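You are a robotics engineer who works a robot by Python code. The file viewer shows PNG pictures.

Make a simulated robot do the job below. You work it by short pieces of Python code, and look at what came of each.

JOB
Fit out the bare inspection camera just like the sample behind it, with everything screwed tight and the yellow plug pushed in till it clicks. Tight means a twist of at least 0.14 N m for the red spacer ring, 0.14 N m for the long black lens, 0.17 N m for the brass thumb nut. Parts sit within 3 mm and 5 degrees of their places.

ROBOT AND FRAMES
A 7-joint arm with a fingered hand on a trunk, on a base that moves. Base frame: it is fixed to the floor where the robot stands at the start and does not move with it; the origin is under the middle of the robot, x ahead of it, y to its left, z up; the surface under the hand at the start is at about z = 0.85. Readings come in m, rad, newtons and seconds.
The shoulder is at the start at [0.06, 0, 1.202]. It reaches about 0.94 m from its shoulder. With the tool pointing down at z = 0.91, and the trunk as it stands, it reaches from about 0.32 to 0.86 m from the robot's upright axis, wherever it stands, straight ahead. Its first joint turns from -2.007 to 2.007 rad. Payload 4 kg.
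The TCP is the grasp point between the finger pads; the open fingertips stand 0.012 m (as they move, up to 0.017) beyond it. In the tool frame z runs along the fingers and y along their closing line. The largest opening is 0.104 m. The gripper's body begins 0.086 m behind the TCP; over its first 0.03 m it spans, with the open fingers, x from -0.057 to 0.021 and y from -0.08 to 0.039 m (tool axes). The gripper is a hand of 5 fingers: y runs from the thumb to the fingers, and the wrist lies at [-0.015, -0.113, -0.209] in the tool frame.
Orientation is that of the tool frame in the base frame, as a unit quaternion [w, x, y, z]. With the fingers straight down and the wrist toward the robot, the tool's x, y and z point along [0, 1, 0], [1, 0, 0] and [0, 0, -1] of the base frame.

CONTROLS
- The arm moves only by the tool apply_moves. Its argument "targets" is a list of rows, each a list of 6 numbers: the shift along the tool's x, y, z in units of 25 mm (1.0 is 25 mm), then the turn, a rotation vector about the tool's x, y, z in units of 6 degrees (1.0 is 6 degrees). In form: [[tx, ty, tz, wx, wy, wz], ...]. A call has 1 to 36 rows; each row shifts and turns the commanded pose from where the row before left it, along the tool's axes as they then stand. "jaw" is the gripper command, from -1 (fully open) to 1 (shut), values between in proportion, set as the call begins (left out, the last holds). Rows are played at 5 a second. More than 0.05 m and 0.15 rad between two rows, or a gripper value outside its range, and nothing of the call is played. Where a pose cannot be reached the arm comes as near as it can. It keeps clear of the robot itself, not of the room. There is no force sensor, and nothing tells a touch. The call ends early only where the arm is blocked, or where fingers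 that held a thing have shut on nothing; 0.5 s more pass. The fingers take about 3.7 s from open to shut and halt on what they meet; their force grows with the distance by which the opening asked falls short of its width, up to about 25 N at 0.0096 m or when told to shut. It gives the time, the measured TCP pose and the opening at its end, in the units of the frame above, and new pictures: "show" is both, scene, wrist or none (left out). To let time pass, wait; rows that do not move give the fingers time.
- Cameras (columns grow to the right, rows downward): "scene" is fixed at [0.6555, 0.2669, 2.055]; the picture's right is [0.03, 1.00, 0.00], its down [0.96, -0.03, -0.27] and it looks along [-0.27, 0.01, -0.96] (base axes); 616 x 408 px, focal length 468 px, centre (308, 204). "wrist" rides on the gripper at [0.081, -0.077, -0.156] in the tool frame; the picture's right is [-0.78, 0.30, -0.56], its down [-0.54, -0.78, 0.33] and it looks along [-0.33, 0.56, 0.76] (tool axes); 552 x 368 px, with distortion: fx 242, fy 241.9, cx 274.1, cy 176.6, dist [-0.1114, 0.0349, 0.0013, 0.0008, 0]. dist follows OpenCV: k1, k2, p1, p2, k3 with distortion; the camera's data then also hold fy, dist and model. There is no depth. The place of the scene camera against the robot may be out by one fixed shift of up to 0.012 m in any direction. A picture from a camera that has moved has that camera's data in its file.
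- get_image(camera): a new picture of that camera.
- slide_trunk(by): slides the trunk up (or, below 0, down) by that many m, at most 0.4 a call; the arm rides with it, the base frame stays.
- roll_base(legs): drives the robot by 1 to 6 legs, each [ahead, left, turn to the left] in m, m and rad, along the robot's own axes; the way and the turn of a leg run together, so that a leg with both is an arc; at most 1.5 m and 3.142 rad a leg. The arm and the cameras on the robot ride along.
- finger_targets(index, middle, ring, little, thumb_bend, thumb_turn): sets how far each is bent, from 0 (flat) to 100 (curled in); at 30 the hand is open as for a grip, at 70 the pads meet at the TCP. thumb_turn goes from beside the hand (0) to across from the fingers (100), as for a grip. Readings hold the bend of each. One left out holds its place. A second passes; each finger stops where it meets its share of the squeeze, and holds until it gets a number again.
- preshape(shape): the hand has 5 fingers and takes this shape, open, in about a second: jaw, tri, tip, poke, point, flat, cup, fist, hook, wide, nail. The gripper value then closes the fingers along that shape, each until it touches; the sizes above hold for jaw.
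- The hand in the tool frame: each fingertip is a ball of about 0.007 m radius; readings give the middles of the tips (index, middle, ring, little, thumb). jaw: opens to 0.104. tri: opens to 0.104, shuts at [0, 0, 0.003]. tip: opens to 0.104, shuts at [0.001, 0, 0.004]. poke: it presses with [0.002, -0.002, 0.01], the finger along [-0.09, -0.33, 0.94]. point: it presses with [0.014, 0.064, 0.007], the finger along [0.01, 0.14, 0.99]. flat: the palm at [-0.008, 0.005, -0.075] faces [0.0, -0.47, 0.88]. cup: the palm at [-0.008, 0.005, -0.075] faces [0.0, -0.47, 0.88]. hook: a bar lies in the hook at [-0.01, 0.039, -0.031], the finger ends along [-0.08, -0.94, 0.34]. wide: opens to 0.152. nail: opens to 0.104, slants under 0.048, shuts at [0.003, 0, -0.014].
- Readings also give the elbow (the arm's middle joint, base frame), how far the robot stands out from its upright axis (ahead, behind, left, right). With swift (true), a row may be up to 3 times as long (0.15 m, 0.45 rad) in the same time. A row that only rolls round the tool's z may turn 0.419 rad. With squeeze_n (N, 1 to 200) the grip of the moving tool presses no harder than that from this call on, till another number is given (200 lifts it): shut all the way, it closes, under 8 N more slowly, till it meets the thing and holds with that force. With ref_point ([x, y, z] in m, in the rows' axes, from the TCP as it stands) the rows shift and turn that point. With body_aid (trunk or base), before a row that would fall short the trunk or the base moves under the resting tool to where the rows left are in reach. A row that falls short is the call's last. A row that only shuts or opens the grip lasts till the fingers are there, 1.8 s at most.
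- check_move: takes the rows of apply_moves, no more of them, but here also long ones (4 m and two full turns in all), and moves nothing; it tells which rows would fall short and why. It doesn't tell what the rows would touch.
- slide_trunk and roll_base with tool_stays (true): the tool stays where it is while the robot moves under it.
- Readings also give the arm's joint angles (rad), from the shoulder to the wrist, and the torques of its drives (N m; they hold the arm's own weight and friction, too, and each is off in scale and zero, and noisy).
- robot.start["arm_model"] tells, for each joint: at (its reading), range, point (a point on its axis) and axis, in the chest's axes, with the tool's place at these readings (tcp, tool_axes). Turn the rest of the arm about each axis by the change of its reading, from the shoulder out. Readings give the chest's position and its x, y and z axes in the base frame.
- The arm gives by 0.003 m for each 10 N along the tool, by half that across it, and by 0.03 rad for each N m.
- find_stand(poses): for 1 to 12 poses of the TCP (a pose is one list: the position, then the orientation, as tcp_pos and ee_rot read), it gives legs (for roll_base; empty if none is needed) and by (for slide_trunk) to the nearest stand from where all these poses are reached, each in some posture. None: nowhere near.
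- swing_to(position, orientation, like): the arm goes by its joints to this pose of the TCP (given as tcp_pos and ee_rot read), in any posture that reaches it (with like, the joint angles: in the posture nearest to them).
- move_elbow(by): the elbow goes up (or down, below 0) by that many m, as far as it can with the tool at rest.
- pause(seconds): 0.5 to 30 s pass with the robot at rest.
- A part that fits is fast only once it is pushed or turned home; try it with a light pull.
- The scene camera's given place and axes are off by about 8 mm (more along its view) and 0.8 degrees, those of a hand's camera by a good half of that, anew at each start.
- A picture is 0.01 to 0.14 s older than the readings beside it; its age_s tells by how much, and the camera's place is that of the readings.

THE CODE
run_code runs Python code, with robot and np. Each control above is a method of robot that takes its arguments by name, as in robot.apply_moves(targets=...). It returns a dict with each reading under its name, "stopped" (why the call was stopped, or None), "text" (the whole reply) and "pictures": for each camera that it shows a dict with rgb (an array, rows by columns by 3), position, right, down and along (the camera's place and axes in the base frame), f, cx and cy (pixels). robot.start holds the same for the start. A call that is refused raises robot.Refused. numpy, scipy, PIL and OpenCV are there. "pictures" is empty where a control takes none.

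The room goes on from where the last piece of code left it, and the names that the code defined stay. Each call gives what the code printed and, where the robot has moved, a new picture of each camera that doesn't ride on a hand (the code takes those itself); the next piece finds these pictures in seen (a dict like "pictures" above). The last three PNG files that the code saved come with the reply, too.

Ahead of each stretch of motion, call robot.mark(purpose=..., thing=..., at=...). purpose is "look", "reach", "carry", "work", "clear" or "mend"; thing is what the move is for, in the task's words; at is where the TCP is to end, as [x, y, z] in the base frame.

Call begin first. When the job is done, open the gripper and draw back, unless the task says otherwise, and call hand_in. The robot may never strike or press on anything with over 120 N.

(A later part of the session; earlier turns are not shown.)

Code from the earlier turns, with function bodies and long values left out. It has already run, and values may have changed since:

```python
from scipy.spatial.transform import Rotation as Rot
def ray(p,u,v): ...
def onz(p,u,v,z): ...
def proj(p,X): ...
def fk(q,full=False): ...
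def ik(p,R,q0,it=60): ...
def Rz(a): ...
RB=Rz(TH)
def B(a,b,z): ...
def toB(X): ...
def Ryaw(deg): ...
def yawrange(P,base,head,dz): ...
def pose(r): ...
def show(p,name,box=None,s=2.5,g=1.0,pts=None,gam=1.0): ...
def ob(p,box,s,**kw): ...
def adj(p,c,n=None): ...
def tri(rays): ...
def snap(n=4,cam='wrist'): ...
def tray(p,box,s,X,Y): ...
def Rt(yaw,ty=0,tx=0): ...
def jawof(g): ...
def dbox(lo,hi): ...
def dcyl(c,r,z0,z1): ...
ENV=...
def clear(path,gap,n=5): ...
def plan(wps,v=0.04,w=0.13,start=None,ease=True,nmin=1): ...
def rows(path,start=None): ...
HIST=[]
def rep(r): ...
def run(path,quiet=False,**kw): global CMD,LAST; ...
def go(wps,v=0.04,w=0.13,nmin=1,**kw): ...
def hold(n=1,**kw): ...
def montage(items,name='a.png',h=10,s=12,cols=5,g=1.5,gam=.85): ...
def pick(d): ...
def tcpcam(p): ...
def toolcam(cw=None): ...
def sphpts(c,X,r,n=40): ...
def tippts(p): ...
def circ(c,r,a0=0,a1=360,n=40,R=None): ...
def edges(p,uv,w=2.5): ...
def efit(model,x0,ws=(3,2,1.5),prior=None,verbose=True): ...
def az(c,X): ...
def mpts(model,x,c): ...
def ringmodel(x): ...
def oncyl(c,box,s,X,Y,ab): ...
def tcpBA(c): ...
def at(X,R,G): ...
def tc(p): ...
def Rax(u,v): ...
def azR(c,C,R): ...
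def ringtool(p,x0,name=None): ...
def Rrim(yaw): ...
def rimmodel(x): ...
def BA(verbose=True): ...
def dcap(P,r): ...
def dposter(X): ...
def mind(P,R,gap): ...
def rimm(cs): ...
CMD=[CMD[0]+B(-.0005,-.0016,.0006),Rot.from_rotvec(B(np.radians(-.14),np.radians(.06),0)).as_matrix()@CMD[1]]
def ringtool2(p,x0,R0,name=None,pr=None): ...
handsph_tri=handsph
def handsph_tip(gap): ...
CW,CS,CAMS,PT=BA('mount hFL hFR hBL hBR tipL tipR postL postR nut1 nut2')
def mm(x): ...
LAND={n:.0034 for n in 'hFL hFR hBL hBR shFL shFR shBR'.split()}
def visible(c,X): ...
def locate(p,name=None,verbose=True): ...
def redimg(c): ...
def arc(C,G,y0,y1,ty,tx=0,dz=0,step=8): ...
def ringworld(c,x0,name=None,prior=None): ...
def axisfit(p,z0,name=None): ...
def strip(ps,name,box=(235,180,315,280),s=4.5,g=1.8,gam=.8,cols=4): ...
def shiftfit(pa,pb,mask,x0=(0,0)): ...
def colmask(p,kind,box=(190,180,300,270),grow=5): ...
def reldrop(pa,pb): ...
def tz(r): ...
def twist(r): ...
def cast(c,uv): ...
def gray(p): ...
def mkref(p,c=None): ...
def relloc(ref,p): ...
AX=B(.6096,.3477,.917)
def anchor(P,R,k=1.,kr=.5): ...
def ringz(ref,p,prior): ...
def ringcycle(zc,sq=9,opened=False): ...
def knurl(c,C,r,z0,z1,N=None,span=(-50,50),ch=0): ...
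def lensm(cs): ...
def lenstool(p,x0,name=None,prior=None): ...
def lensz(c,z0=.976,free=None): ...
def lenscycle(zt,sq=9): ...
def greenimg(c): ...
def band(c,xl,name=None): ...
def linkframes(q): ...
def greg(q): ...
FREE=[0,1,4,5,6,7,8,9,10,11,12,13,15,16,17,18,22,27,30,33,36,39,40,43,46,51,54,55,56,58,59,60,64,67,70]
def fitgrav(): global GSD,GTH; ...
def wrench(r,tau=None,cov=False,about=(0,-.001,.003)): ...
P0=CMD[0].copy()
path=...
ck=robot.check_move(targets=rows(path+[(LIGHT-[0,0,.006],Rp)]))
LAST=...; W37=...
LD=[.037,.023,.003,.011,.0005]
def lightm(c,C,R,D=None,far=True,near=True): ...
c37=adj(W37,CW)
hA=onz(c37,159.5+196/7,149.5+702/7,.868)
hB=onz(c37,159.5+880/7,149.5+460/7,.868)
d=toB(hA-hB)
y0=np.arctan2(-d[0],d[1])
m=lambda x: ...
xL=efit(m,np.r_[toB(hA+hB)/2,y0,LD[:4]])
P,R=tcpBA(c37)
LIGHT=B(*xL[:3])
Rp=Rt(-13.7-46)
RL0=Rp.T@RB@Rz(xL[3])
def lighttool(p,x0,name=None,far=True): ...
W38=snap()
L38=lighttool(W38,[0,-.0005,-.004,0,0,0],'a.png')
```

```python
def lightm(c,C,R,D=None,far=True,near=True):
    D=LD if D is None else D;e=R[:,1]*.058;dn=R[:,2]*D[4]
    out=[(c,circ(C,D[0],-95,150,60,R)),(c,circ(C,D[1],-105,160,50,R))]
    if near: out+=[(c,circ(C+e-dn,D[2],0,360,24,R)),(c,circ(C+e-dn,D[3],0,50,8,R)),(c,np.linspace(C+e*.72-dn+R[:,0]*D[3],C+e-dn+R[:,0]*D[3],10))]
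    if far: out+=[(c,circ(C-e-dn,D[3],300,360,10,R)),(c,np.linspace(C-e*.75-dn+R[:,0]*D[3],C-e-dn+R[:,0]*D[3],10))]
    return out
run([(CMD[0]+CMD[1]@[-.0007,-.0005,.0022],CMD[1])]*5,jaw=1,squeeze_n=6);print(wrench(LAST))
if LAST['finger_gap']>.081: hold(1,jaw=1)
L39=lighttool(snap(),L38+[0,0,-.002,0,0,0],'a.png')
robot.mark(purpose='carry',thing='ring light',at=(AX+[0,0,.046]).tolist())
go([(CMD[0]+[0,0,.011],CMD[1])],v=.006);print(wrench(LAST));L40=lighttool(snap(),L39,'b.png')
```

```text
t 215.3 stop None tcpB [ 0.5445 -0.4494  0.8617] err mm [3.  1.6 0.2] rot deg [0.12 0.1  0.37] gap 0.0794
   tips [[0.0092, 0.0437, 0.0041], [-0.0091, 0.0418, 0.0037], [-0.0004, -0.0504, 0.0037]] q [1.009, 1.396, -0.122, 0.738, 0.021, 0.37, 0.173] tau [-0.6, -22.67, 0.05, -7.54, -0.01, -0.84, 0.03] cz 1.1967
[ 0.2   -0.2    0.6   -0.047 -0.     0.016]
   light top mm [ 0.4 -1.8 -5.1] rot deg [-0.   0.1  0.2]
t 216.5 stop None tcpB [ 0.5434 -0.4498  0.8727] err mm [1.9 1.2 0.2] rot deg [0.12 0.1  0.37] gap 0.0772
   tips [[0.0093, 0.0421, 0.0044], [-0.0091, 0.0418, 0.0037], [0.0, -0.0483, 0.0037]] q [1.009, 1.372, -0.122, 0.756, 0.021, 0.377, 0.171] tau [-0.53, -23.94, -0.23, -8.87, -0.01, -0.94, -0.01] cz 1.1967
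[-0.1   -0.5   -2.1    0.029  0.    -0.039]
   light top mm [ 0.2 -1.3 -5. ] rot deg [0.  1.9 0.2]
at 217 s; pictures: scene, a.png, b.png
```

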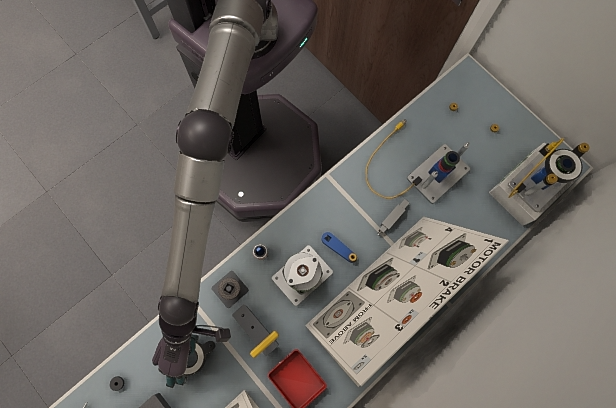

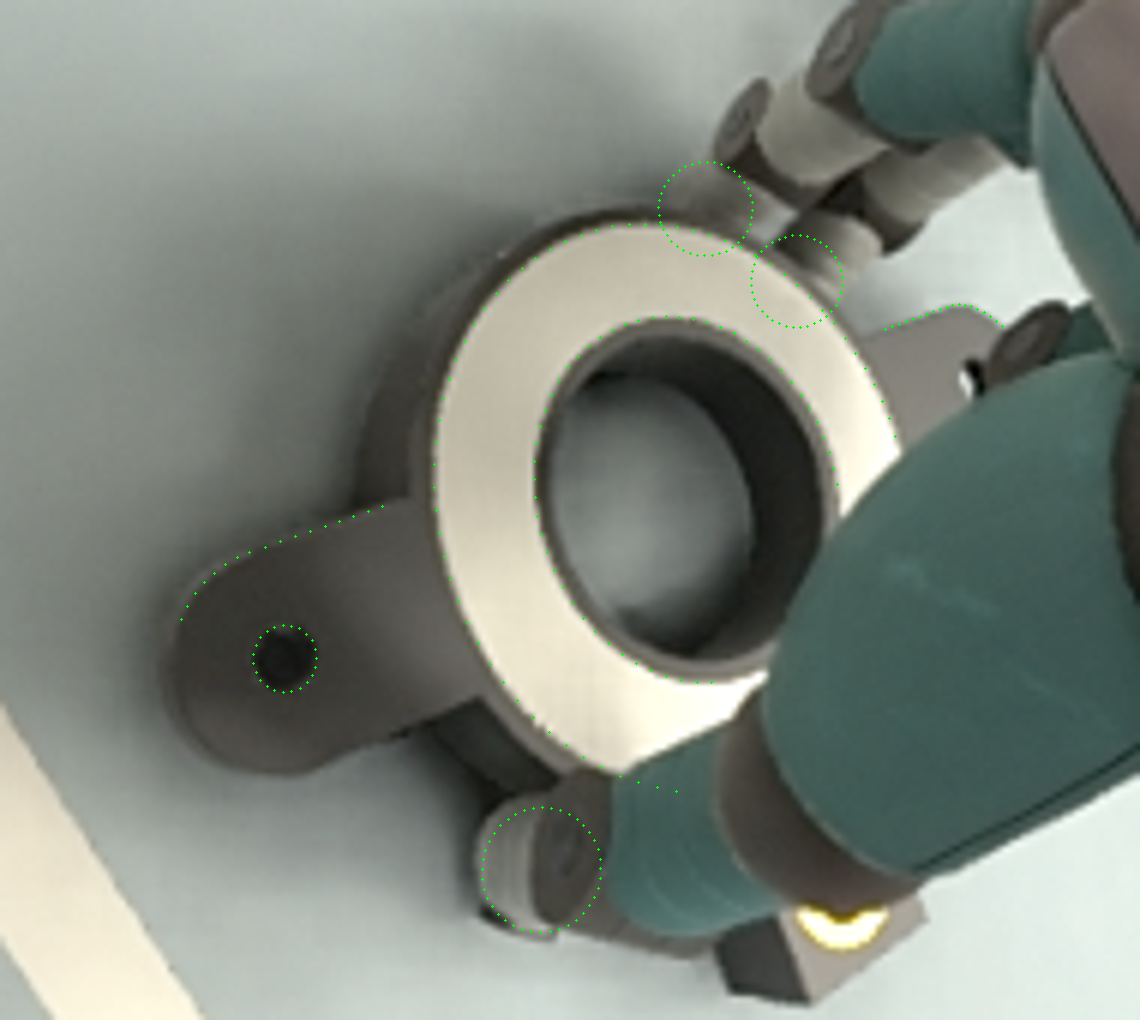

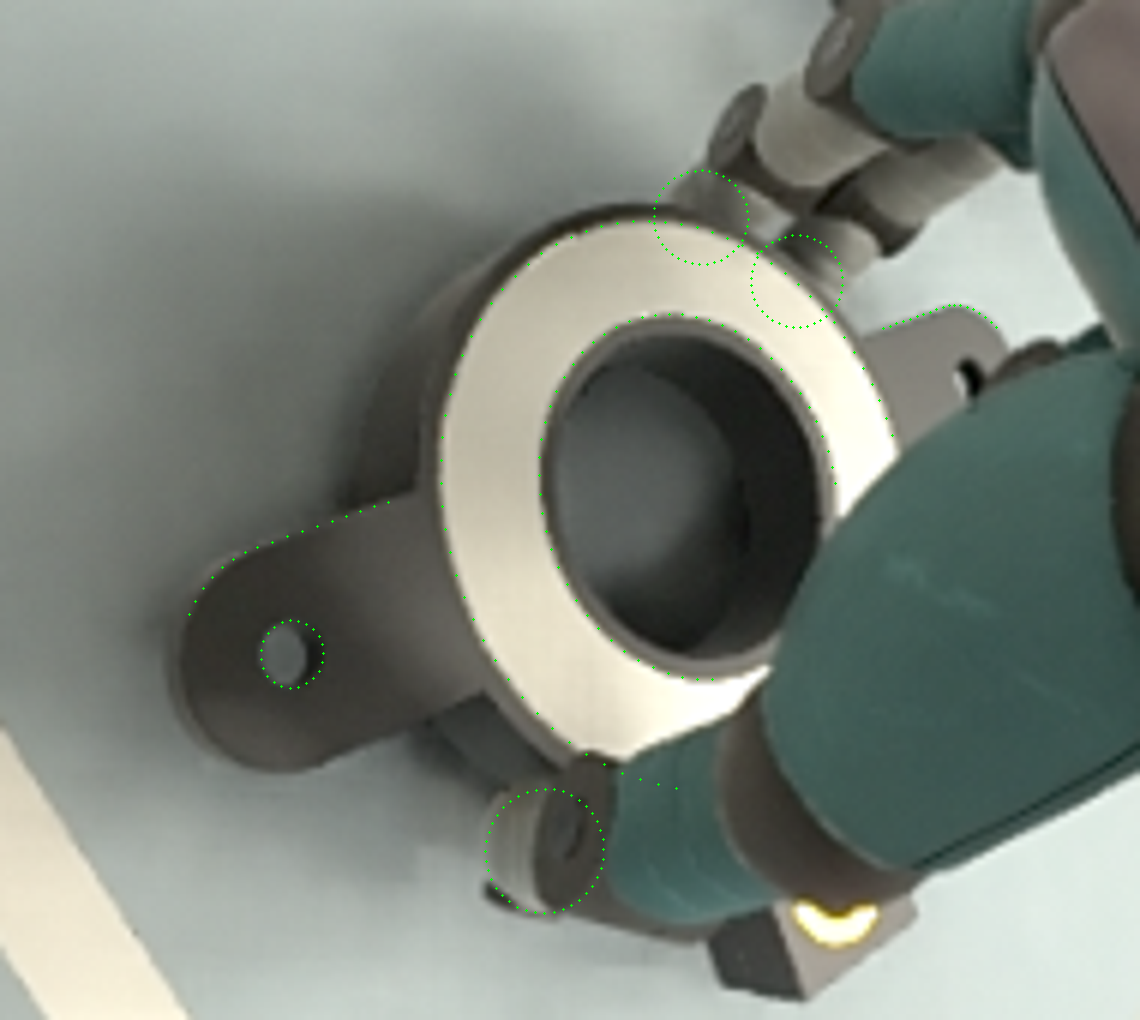

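```python
go([(CMD[0]+[0,0,.022],CMD[1])],v=.006);print(wrench(LAST));L41=lighttool(snap(),L40,'b.png')
```

```text
t 217.9 stop None tcpB [ 0.5427 -0.4499  0.8934] err mm [ 1.3  1.  -1.1] rot deg [0.01 0.11 0.37] gap 0.0772
   tips [[0.0093, 0.0421, 0.0044], [-0.0091, 0.0418, 0.0037], [0.0, -0.0483, 0.0037]] q [1.009, 1.323, -0.12, 0.785, 0.021, 0.394, 0.166] tau [-0.08, -23.86, 0.22, -8.63, 0.0, -0.93, -0.02] cz 1.1967
[ 0.1   -0.7   -1.8    0.006  0.009 -0.054]
   light top mm [ 0.4 -1.5 -5.4] rot deg [0.3 1.8 0.3]
at 218 s; pictures: scene, b.png
```

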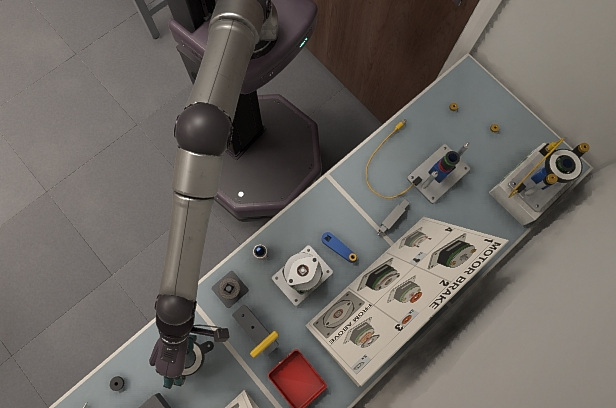

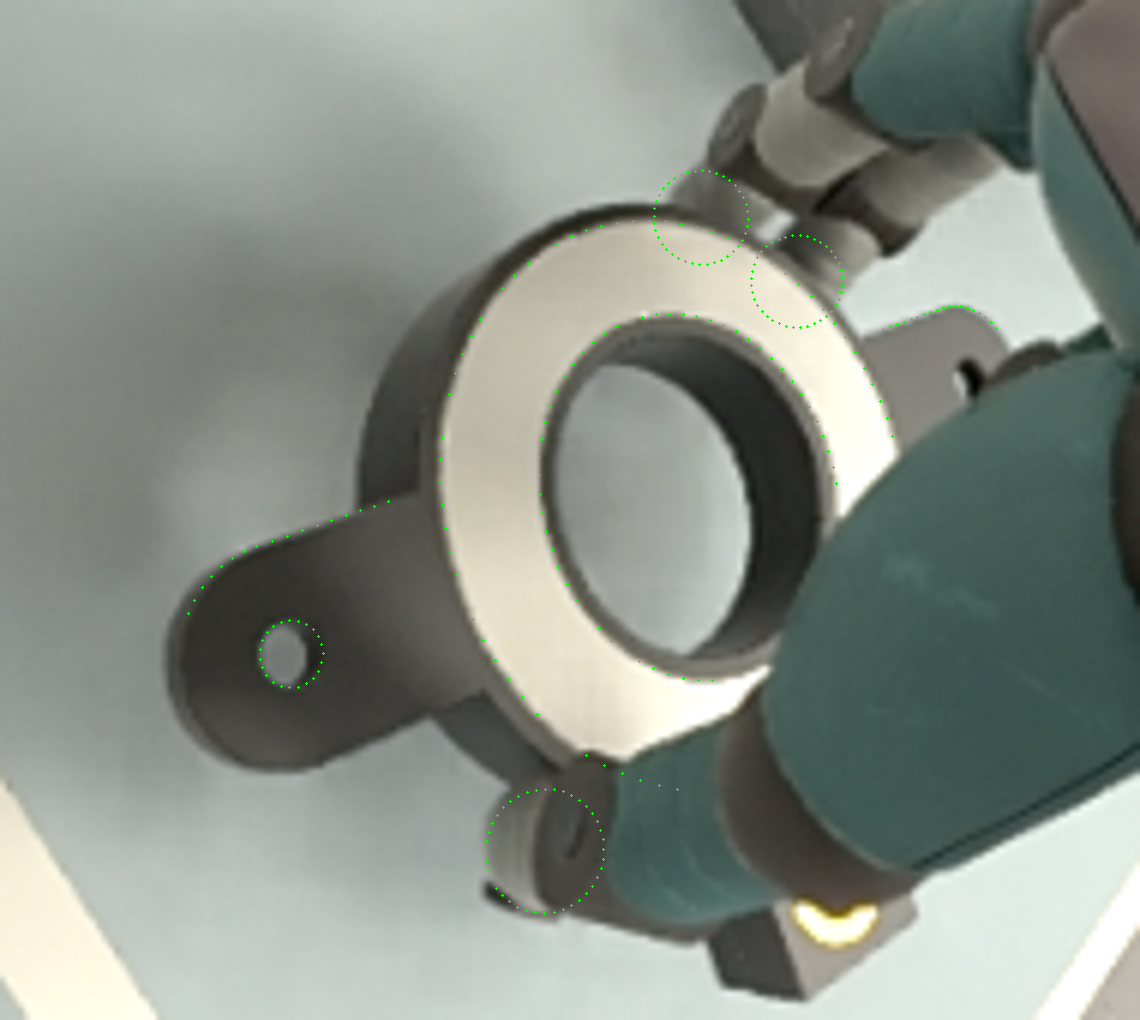

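```python
RLW=RB@Rz(np.radians(.35));CL=B(.6097,.3479,0)
def lightpose(L,X,Rw=RLW):
    R=Rw@(Rot.from_rotvec(L[3:]).as_matrix()@RL0).T;return at(X,R,L[:3])
path=plan([lightpose(L41,B(.535,-.435,.975),RB@Rz(-.22)),lightpose(L41,B(.53,-.3,1.012),RB@Rz(-.18)),lightpose(L41,B(.57,.15,1.02),RB@Rz(-.04)),lightpose(L41,CL+B(-.003,-.015,1.018)),lightpose(L41,CL+[0,0,1.004])],v=.03);clear(path,.08,3);print(len(path))
run(path);W42=snap();L42=lighttool(W42,L41,'b.png');c42,P,R=locate(W42,'a.png')
```

```text
clear studR (0.026, 30, [-0.009, 0.047, 0.006])
  clear lens (0.0266, 30, [0.0, -0.047, 0.004])
  clear postR (0.0334, 30, [-0.009, 0.047, 0.006])
31
t 225.4 stop None tcpB [0.609  0.3474 0.9969] err mm [-1.4  1.  -1.7] rot deg [-0.3   0.09  0.05] gap 0.0788
   tips [[0.0093, 0.0421, 0.0044], [-0.0097, 0.0413, 0.0033], [-0.0001, -0.0489, 0.0043]] q [-0.958, 1.033, -0.892, 1.463, 0.129, 0.75, 1.271] tau [-0.18, -17.44, -5.85, -5.13, -0.7, -0.3, -0.03] cz 1.1966
   light top mm [ 0.4 -1.8 -4.9] rot deg [0.3 0.2 0.4]
   located by ['hFL', 'hBL', 'hBR', 'shFR'] off cmd mm [-1.5  1.6 -0.8] [-0.23  0.12 -0.02]
at 225 s; pictures: scene, b.png, a.png
```

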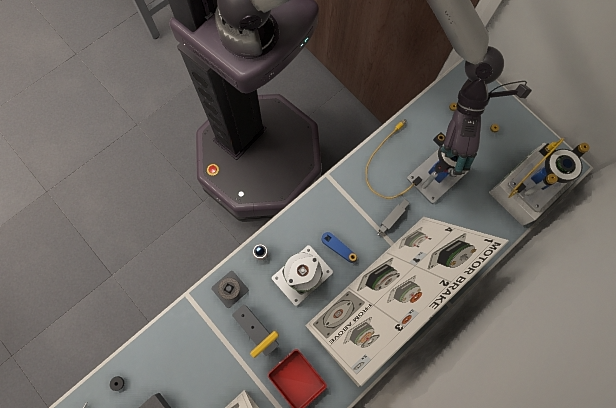

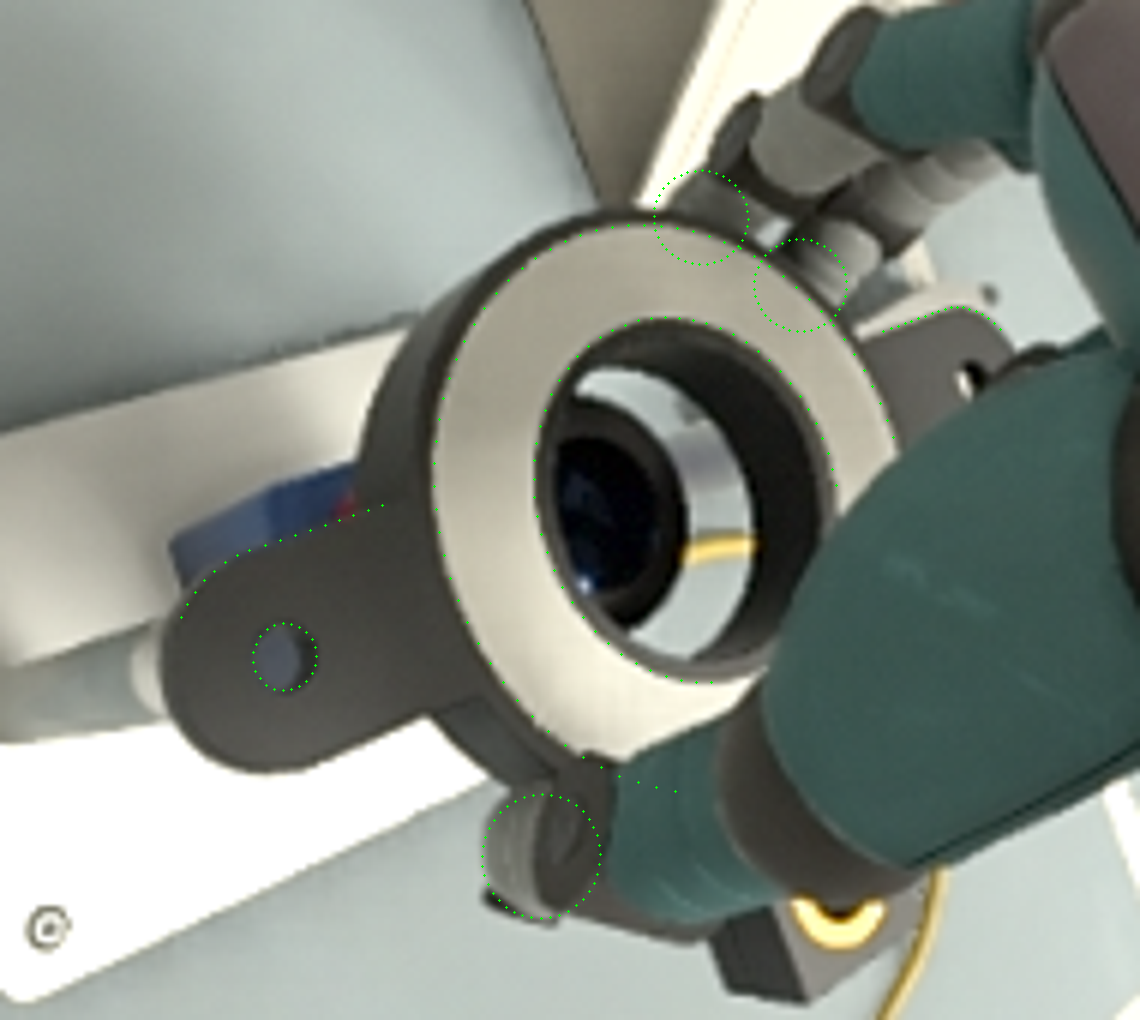

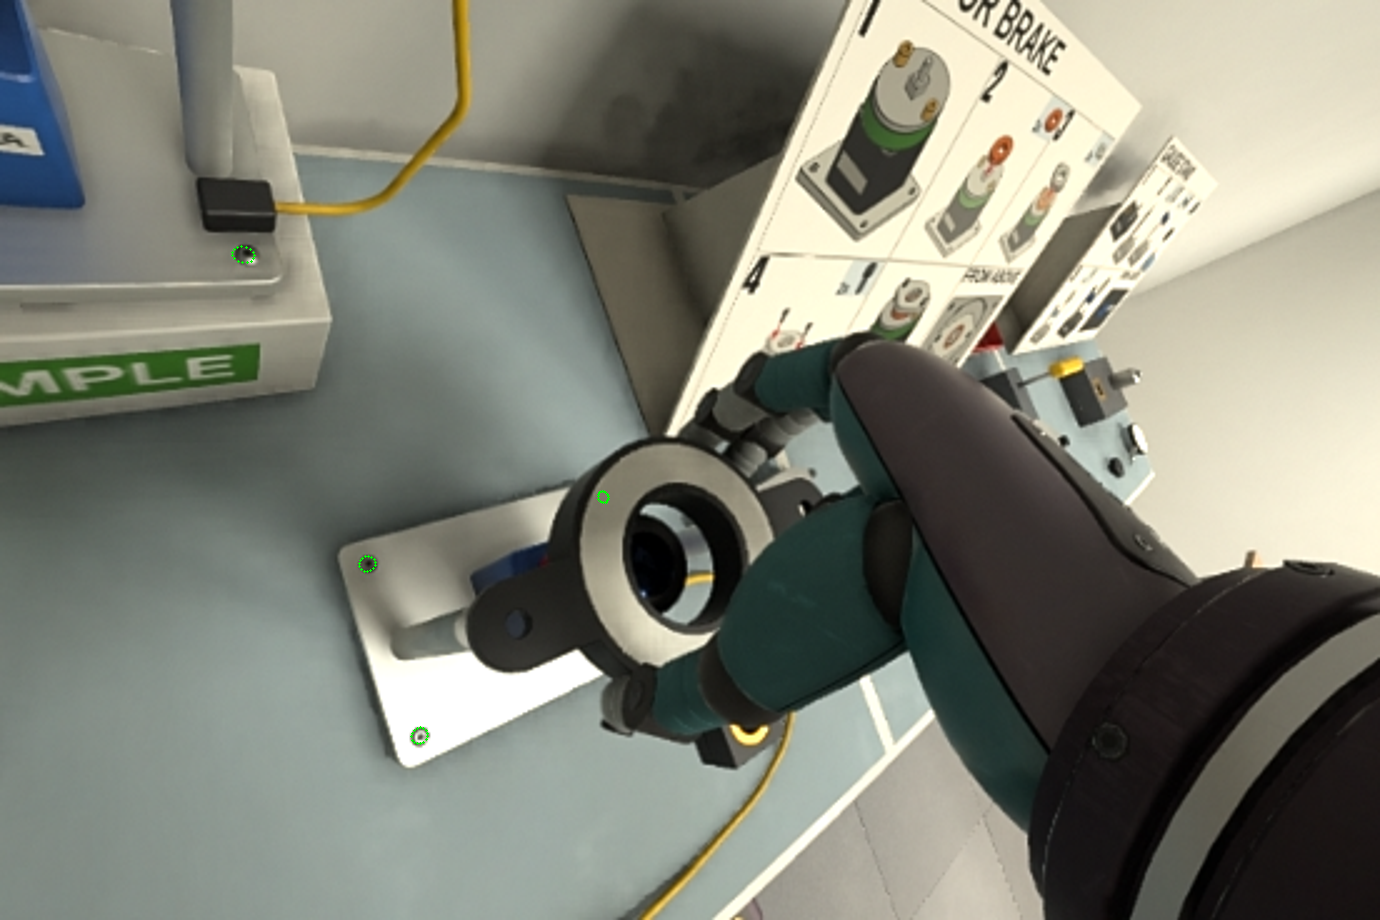

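```python
PL=B(.6094,.4059,0);PR=B(.6100,.2900,0)
def sil(c,P0,r,z0,z1,n=12):
    a=np.radians(az(c,P0));e=B(-np.sin(a),np.cos(a),0)
    return [(c,np.linspace(P0+s*r*e+[0,0,z0],P0+s*r*e+[0,0,z1],n)) for s in(1,-1)]
def locate2(p,ns,extra,name=None,verbose=True):
    def m(x):
        c=adj(p,CW,x);return [(c,circ(PT[n]-[0,0,.0003*(n[0]!='n')],LAND[n],n=16)) for n in ns]+extra(c)
    x=efit(m,np.zeros(6),ws=(4,2.5,1.5,1.2),prior=[.0015]*3+[.003]*3,verbose=False);c=adj(p,CW,x)
    if name: show(p,name,g=1.6,pts=mpts(m,x,c))
    P,R=tcpBA(c)
    if verbose: print('   off cmd mm',(toB(P-CMD[0])*1000).round(1),np.degrees(toB(Rot.from_matrix(R@CMD[1].T).as_rotvec())).round(2))
    return c,P,R
def lightworld(L,P,R):
    Rw=R@Rot.from_rotvec(L[3:]).as_matrix()@RL0;C=P+R@L[:3]
    print('   light',toB(C),'rot',np.degrees(Rot.from_matrix(RLW.T@Rw).as_rotvec()).round(1),'holeL-stud',toB(C+Rw[:,1]*.058-PL)*1000,'holeR-stud',toB(C-Rw[:,1]*.058-PR)*1000)
c42,P,R=locate2(W42,['hFL','hBL','shFR'],lambda c:sil(c,PL,.0067,.87,.95)+[(c,circ(AX+[0,0,.0578],.0175,-140,-30,15))]);lightworld(L42,P,R)
anchor(P,R,1,.7)
run(plan([lightpose(L42,CL+[0,0,.998]),lightpose(L42,CL+[0,0,.9875])],v=.005))
W43=snap();L43=lighttool(W43,L42,'b.png');c43,P,R=locate2(W43,['hFL','hBL','shFR'],lambda c:sil(c,PL,.0067,.87,.93),'a.png');lightworld(L43,P,R);print(wrench(LAST))
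```

```text
off cmd mm [-1.4  1.4 -1.2] [-0.22  0.09  0.01]
   light [0.6081 0.3495 1.0022] rot [-1.4  1.2 -0.1] holeL-stud [  -1.5996    1.5687 1000.8605] holeR-stud [  -1.5875    1.5028 1003.6038]
t 226.8 stop None tcpB [0.612  0.3466 0.983 ] err mm [1.3 0.3 0.4] rot deg [-0.13  0.04  0.06] gap 0.0788
   tips [[0.0093, 0.0421, 0.0044], [-0.0097, 0.0413, 0.0033], [-0.0001, -0.0489, 0.0043]] q [-0.949, 1.052, -0.88, 1.48, 0.147, 0.691, 1.288] tau [-0.18, -16.53, -5.41, -5.31, -0.53, -0.34, 0.07] cz 1.1966
   light top mm [ 0.5 -1.9 -5.1] rot deg [0.5 0.1 0.3]
   off cmd mm [1.8 0.6 1.5] [-0.09  0.07  0.03]
   light [0.6115 0.3487 0.9893] rot [0.  0.3 0.2] holeL-stud [  1.5834   0.7878 989.2976] holeR-stud [  2.0135   0.6924 989.2598]
[ 0.5    0.2   -0.5    0.017 -0.003  0.042]
at 227 s; pictures: scene, b.png, a.png
```

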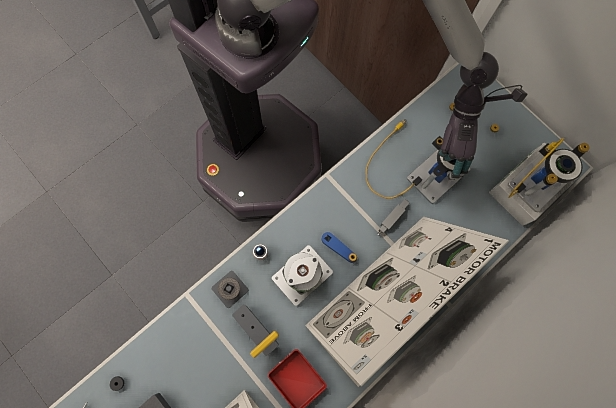

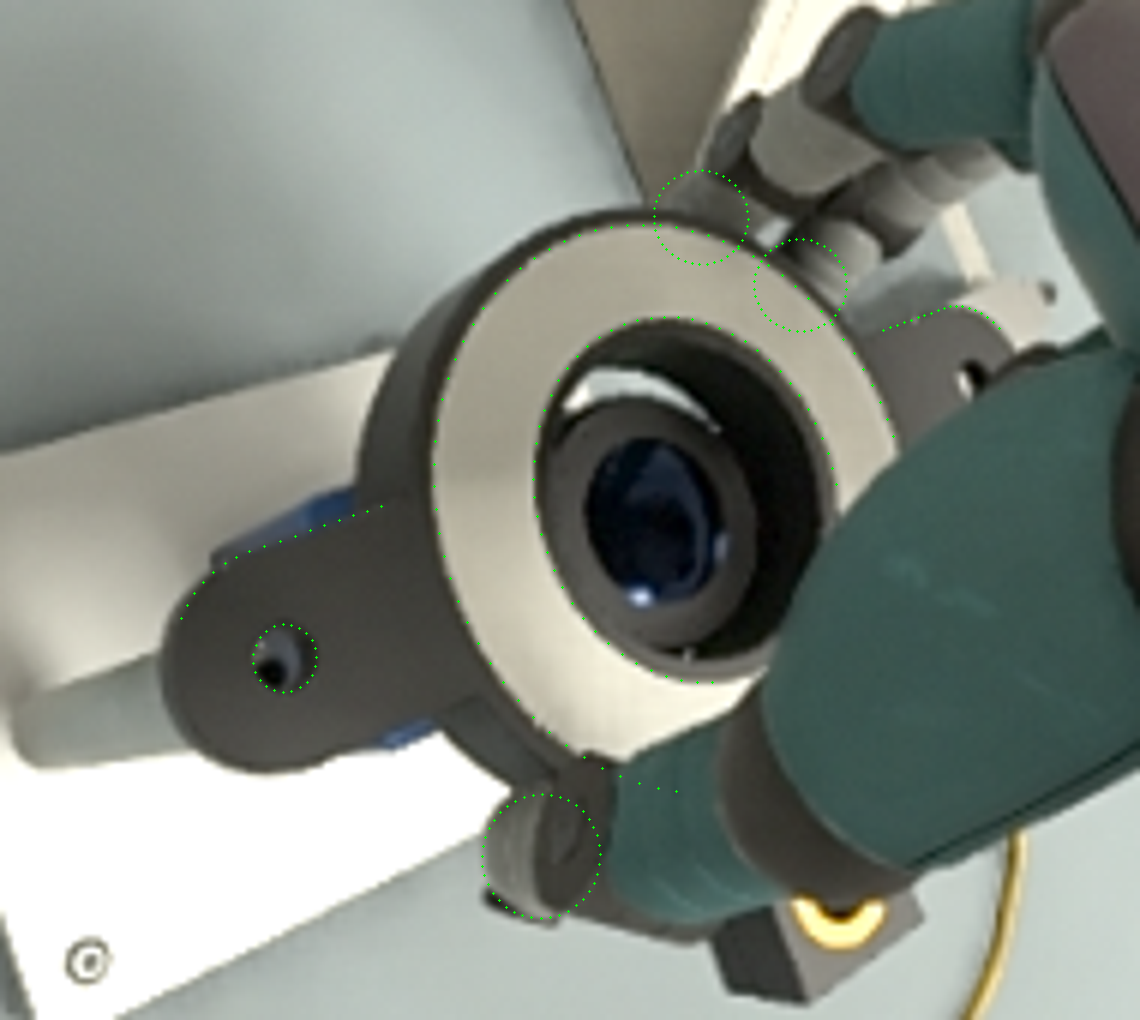

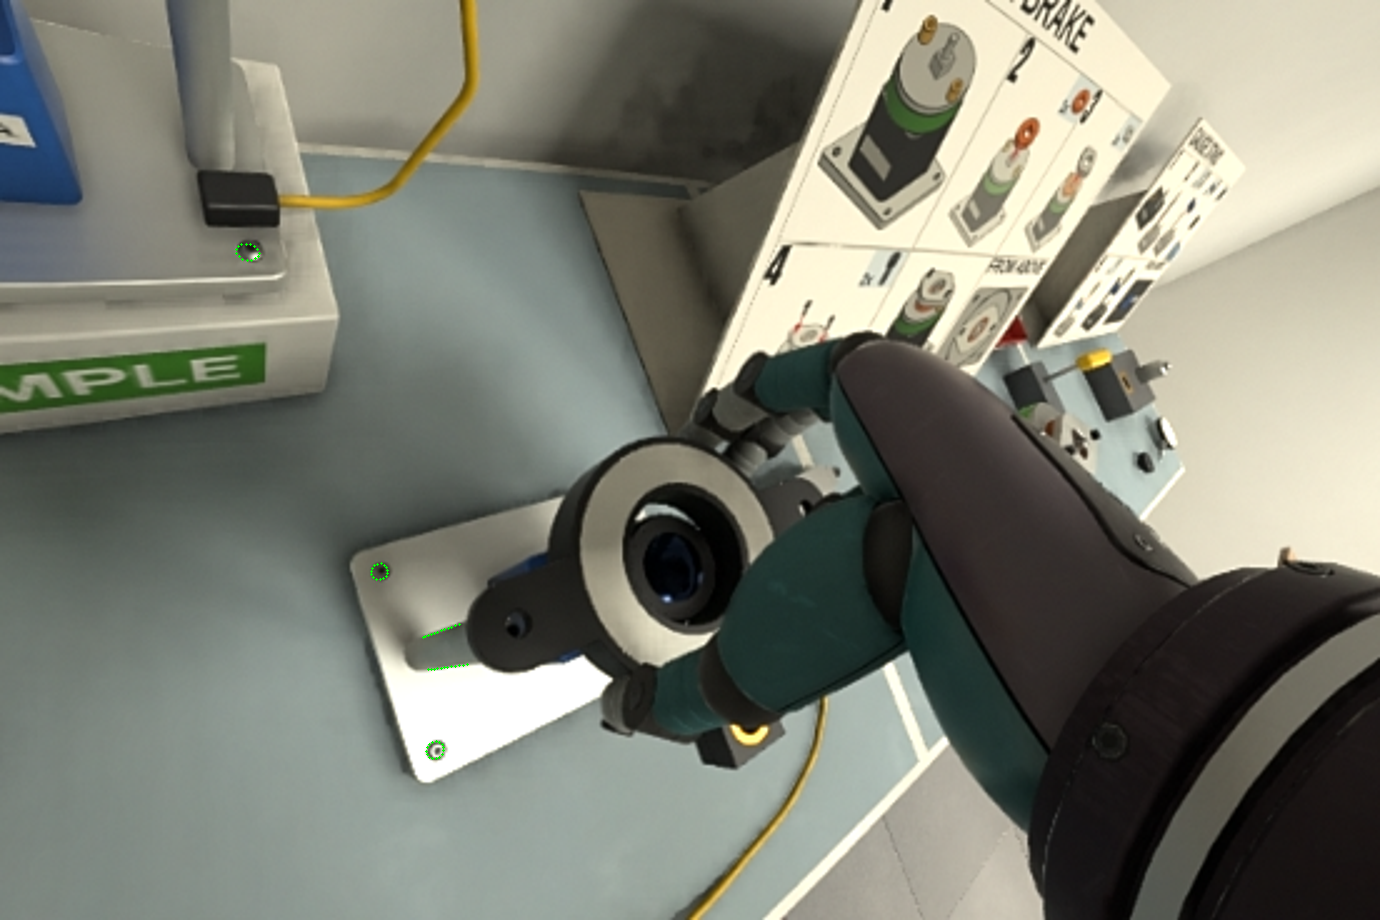

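```python
ex=lambda c:sil(c,PL,.0067,.87,.92)+[(c,circ(AX+[0,0,.0578],.0113,n=30))]
c43,P,R=locate2(W43,['hFL','hBL','shFR'],ex);lightworld(L43,P,R)
show(W43,'c.png',(190,205,295,270),10,2,gam=.6,pts=np.vstack([proj(c43,circ(PL+[0,0,.9775],.0028,n=16)),proj(c43,circ(AX+[0,0,.0578],.0113))]))
anchor(P,R,.65,.3)
run([lightpose(L43,CL+[0,0,z]) for z in(.9875,.9865,.9855)])
W44=snap();L44=lighttool(W44,L43,'b.png');c44,P,R=locate2(W44,['hFL','hBL','shFR'],ex);lightworld(L44,P,R);print(wrench(LAST))
```

```text
off cmd mm [1.6 1.1 0.2] [-0.08 -0.04 -0.1 ]
   light [0.6113 0.3491 0.9879] rot [0.  0.2 0. ] holeL-stud [  1.5274   1.2339 987.9441] holeR-stud [  1.6952   1.1364 987.8942]
t 227.8 stop None tcpB [0.6113 0.3452 0.9792] err mm [ 0.6 -0.9 -1.2] rot deg [-0.02  0.26  0.19] gap 0.0788
   tips [[0.0093, 0.0421, 0.0044], [-0.0097, 0.0413, 0.0033], [-0.0001, -0.0489, 0.0043]] q [-0.949, 1.056, -0.878, 1.487, 0.148, 0.682, 1.288] tau [-0.42, -16.44, -5.67, -4.64, -0.5, -0.4, 0.08] cz 1.1966
   light top mm [ 0.5 -2.  -5.3] rot deg [0.5 0.  0.4]
   off cmd mm [ 0.1 -0.7 -2. ] [-0.03  0.3   0.06]
   light [0.6097 0.3473 0.9836] rot [-0.1  0.4 -0.1] holeL-stud [  0.0604  -0.6007 983.5469] holeR-stud [ -0.0644  -0.6997 983.684 ]
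[ 0.4    0.6   -0.1    0.023  0.012  0.049]
at 228 s; pictures: scene, c.png, b.png
```

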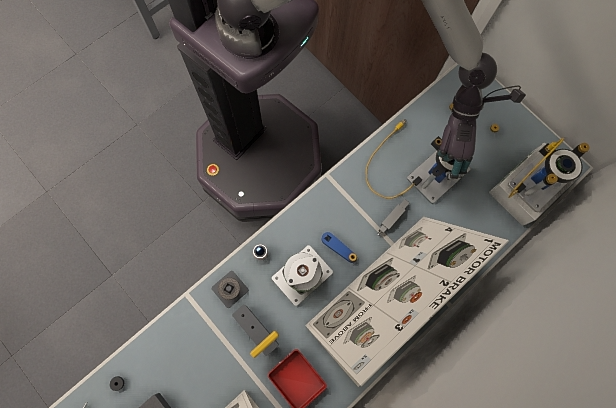

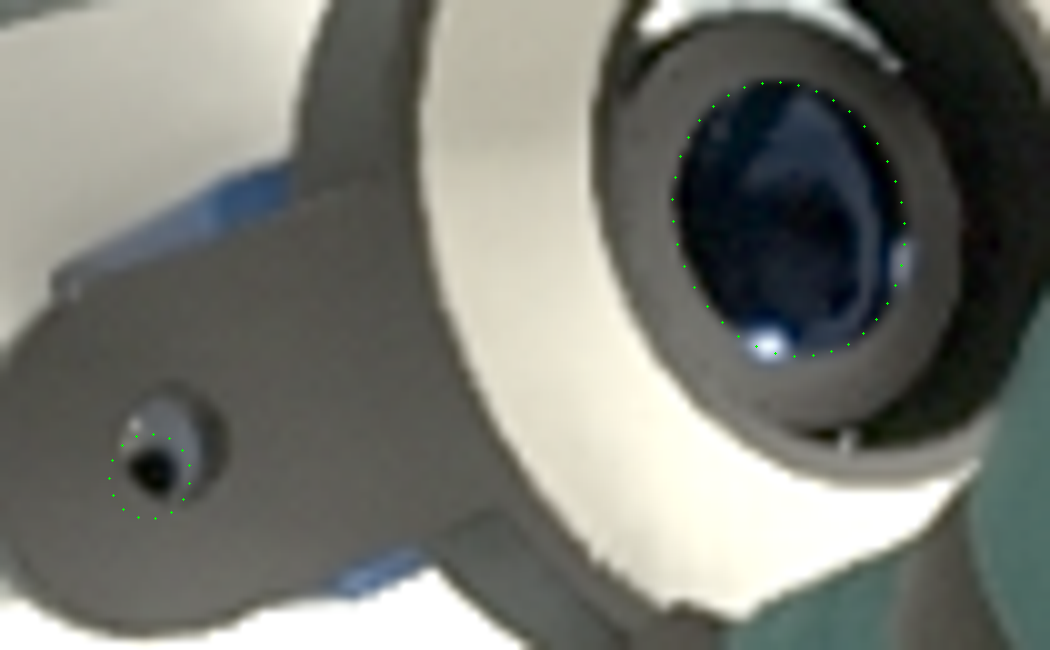

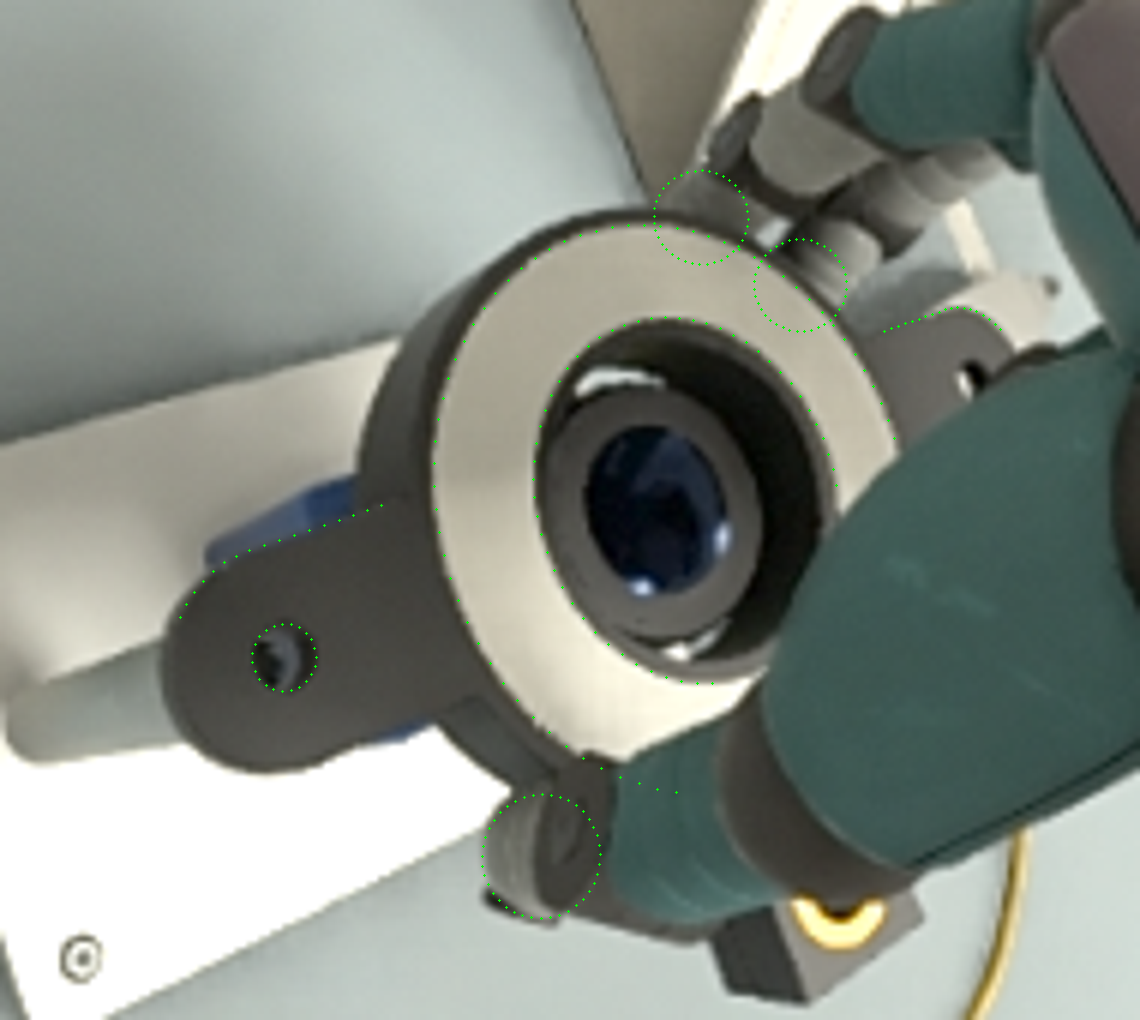

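```python
CMD[0]=CMD[0]+B(0,-.0004,-.001)
for zs in((.982,.9785),(.975,.971,.9675)):
    run([lightpose(L43,CL+[0,0,z]) for z in zs])
    W44=snap();L44=lighttool(W44,L44,'b.png');c44,P,R=locate2(W44,['hFL','hBL','shFR'],ex);lightworld(L44,P,R);w_=wrench(LAST);print(w_)
    if np.abs(np.degrees(L44[3:])).max()>2.5 or w_[2]>2.5 or LAST['stopped']: break
```

```text
t 228.6 stop None tcpB [0.6114 0.3448 0.9743] err mm [ 0.7 -1.4  0.9] rot deg [-0.02  0.26  0.03] gap 0.079
   tips [[0.0093, 0.0421, 0.0044], [-0.0097, 0.0413, 0.0033], [-0.0001, -0.0489, 0.0043]] q [-0.946, 1.068, -0.873, 1.484, 0.15, 0.675, 1.292] tau [0.3, -16.62, -5.67, -5.28, -0.56, -0.49, 0.07] cz 1.1966
   light top mm [ 0.4 -2.3 -5.1] rot deg [ 0.3 -0.2  0.7]
   off cmd mm [ 0.7 -0.9 -0.8] [-0.01  0.2  -0.06]
   light [0.61   0.3471 0.9777] rot [-0.4  0.2 -0.5] holeL-stud [  0.718   -0.7543 977.327 ] holeR-stud [ -0.1153  -0.8517 978.0783]
[ 1.     1.2   -0.2    0.051 -0.002  0.012]
t 229.7 stop None tcpB [0.612  0.3453 0.9626] err mm [ 1.3 -0.8  0.2] rot deg [-0.02  0.26  0.11] gap 0.079
   tips [[0.0093, 0.0421, 0.0044], [-0.0097, 0.0413, 0.0033], [-0.0001, -0.0489, 0.0043]] q [-0.942, 1.087, -0.864, 1.484, 0.157, 0.658, 1.3] tau [-0.38, -16.56, -5.6, -4.42, -0.46, -0.38, 0.09] cz 1.1966
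   light top mm [ 0.8 -2.8 -6.1] rot deg [0.9 0.6 0.4]
   off cmd mm [ 0.7 -0.5  0.3] [-0.16  0.16  0.13]
   light [0.6099 0.3483 0.9687] rot [ 0.5  0.1 -0. ] holeL-stud [  0.2323   0.3832 969.1952] holeR-stud [  0.2641   0.2889 968.2427]
[0.4   0.6   0.2   0.022 0.011 0.062]
at 230 s; pictures: scene, b.png
```

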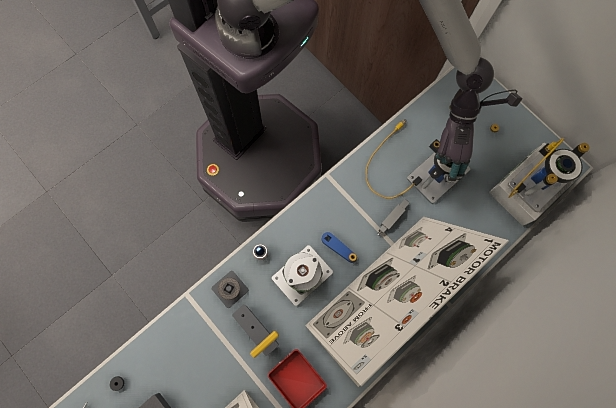

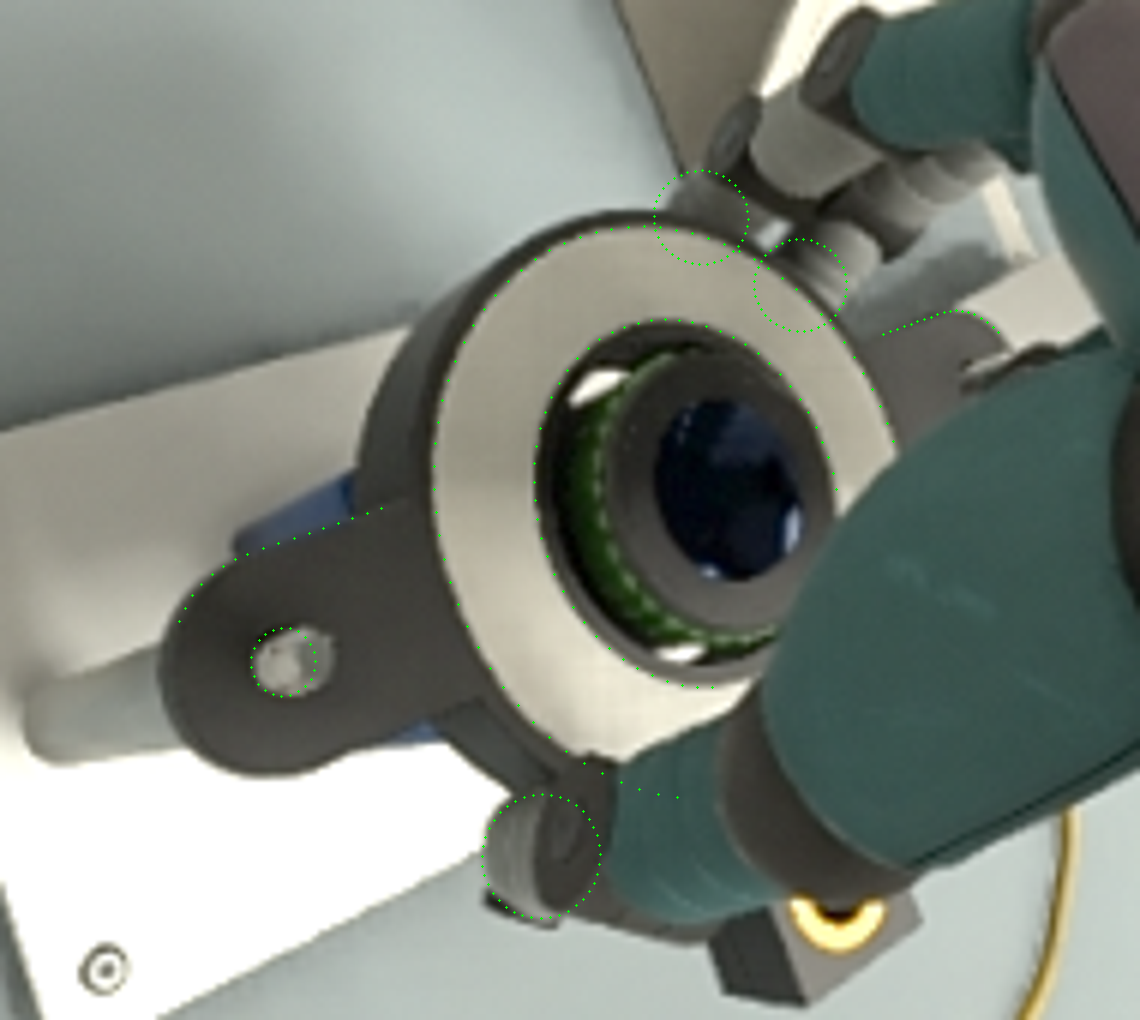

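```python
run([lightpose(L43,CL+[0,0,z]) for z in(.9662,.965)])
W45=snap();L45=lighttool(W45,L44);c,P,R=locate2(W45,['hFL','hBL','shFR'],ex);lightworld(L45,P,R);w_=wrench(LAST);print(w_)
if w_[2]>2:
    robot.mark(purpose='clear',thing='ring light',at=(CMD[0]+[0,0,.045]).tolist())
    run([lightpose(L43,CL+[0,0,.967])]*3,jaw=jawof(.098));W46=snap();L46=lighttool(W46,L45,'a.png');c46,P,R=locate2(W46,['hFL','hBL','shFR'],ex);lightworld(L46,P,R)
```

```text
t 230.4 stop None tcpB [0.6119 0.3452 0.9621] err mm [ 1.2 -0.9  2.2] rot deg [-0.02  0.26  0.11] gap 0.079
   tips [[0.0093, 0.0421, 0.0044], [-0.0097, 0.0413, 0.0033], [-0.0001, -0.0489, 0.0043]] q [-0.941, 1.089, -0.862, 1.484, 0.157, 0.656, 1.3] tau [0.11, -15.51, -4.88, -4.26, -0.47, -0.13, 0.07] cz 1.1967
   light top mm [ 0.7 -2.5 -6.1] rot deg [0.7 0.8 0.3]
   off cmd mm [ 0.5 -0.8  1.8] [-0.09  0.19  0.09]
   light [0.6099 0.3477 0.9677] rot [ 0.5 -0.1  0.1] holeL-stud [  0.0256  -0.1749 968.2007] holeR-stud [  0.3459  -0.267  967.2008]
[ 0.     0.6    1.9   -0.015 -0.004  0.077]
at 230 s; pictures: scene
```

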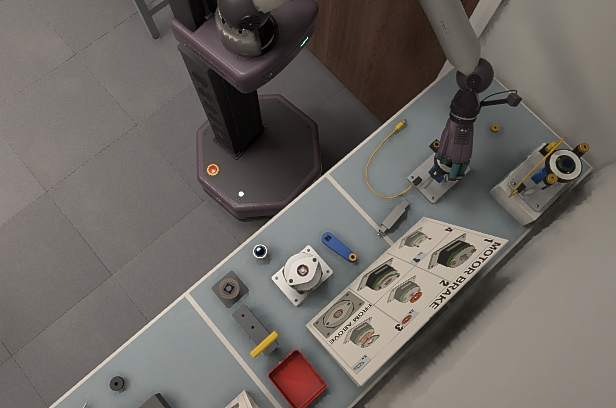

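```python
robot.mark(purpose='clear',thing='ring light',at=(CMD[0]+[0,0,.045]).tolist())
run([lightpose(L43,CL+[0,0,.967])]*3,jaw=-1);W46=snap();L46=lighttool(W46,L45);c46,P,R=locate2(W46,['hFL','hBL','shFR'],ex);lightworld(L46,P,R);anchor(P,R,.7,.5)
ENV['light']=dcyl(toB(CL)[:2],.04,.949,.968);ENV['ears']=dbox([.598,.278,.961],[.622,.418,.968]);ENV['sock']=dbox([.546,.338,.949],[.575,.358,.968])
N1=PT['nut1'].copy();N2=PT['nut2'].copy()
P0=CMD[0].copy()
path=plan([(P0+B(-.002,.003,.035),Rt(-45)),(B(.54,.47,.995),Rt(-5)),(N1+[0,0,.07],Rt(30))],v=.035);clear(path,.104,4)
ck=robot.check_move(targets=rows(path));print(ck['text'][:30])
if 'every row' in ck['text']:
    robot.mark(purpose='reach',thing='brass thumb nut',at=(N1-[0,0,.002]).tolist())
    run(path);FREE.append(len(HIST)-1)
    LAST=robot.preshape(shape='tip');handsph=handsph_tip
    go([(N1+[0,0,.025],Rt(30))],v=.005,jaw=jawof(.036));FREE.append(len(HIST)-1)
    W47=snap();c47,P,R=locate(W47,'a.png');show(W47,'b.png',(220,170,320,280),9,1.6,gam=.8,pts=tippts(W47))
```

```text
t 231.5 stop None tcpB [0.6117 0.3451 0.9623] err mm [ 1.  -1.   0.4] rot deg [-0.02  0.26  0.11] gap 0.1029
   tips [[0.0093, 0.0555, 0.0033], [-0.0089, 0.0586, 0.004], [0.0009, -0.0589, 0.0024]] q [-0.941, 1.089, -0.864, 1.484, 0.157, 0.656, 1.302] tau [-0.36, -16.17, -5.32, -5.08, -0.46, -0.15, 0.06] cz 1.1966
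   light top mm [ 0.8 -2.3 -5.5] rot deg [0.7 0.7 0.2]
   off cmd mm [ 0.3 -0.9 -0.2] [-0.1   0.24  0.04]
   light [0.61   0.3475 0.9671] rot [ 0.4 -0.1  0.1] holeL-stud [  0.0991  -0.4511 967.539 ] holeR-stud [  0.4266  -0.5443 966.695 ]
  clear lens (0.0101, 3, [-0.009, 0.059, 0.006])
  clear studL (0.0109, 5, [-0.009, 0.059, 0.006])
  clear light (0.0144, 0, [0.0, -0.059, 0.004])
  clear ears (0.0149, 5, [-0.009, 0.059, 0.006])
every row is in reach
fingerti
t 234.7 stop None tcpB [0.4989 0.5185 0.9361] err mm [-0.2 -1.8  1.2] rot deg [-0.07  0.09  0.02] gap 0.1029
   tips [[0.0095, 0.0546, 0.0046], [-0.0089, 0.0586, 0.004], [0.0009, -0.0589, 0.0024]] q [-0.799, 0.822, -0.26, 1.756, -0.234, -0.047, 0.538] tau [-0.27, -15.98, -0.94, -5.72, -0.04, -0.84, 0.0] cz 1.1966
t 238.2 stop None tcpB [0.4986 0.519  0.8911] err mm [-0.6 -1.2  1.2] rot deg [-0.07  0.09  0.02] gap 0.0355
   tips [[-0.0003, 0.0251, 0.0039], [-0.0089, -0.0045, -0.0469], [-0.0006, -0.0256, 0.0031]] q [-0.815, 0.942, -0.283, 1.728, -0.201, -0.133, 0.548] tau [-0.98, -16.12, -1.65, -5.09, 0.17, -0.85, 0.04] cz 1.1966
   located by ['shFL', 'shFR'] off cmd mm [ 0.9 -2.6  3.9] [ 0.01 -0.1  -0.03]
at 238 s; pictures: scene, a.png, b.png
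```

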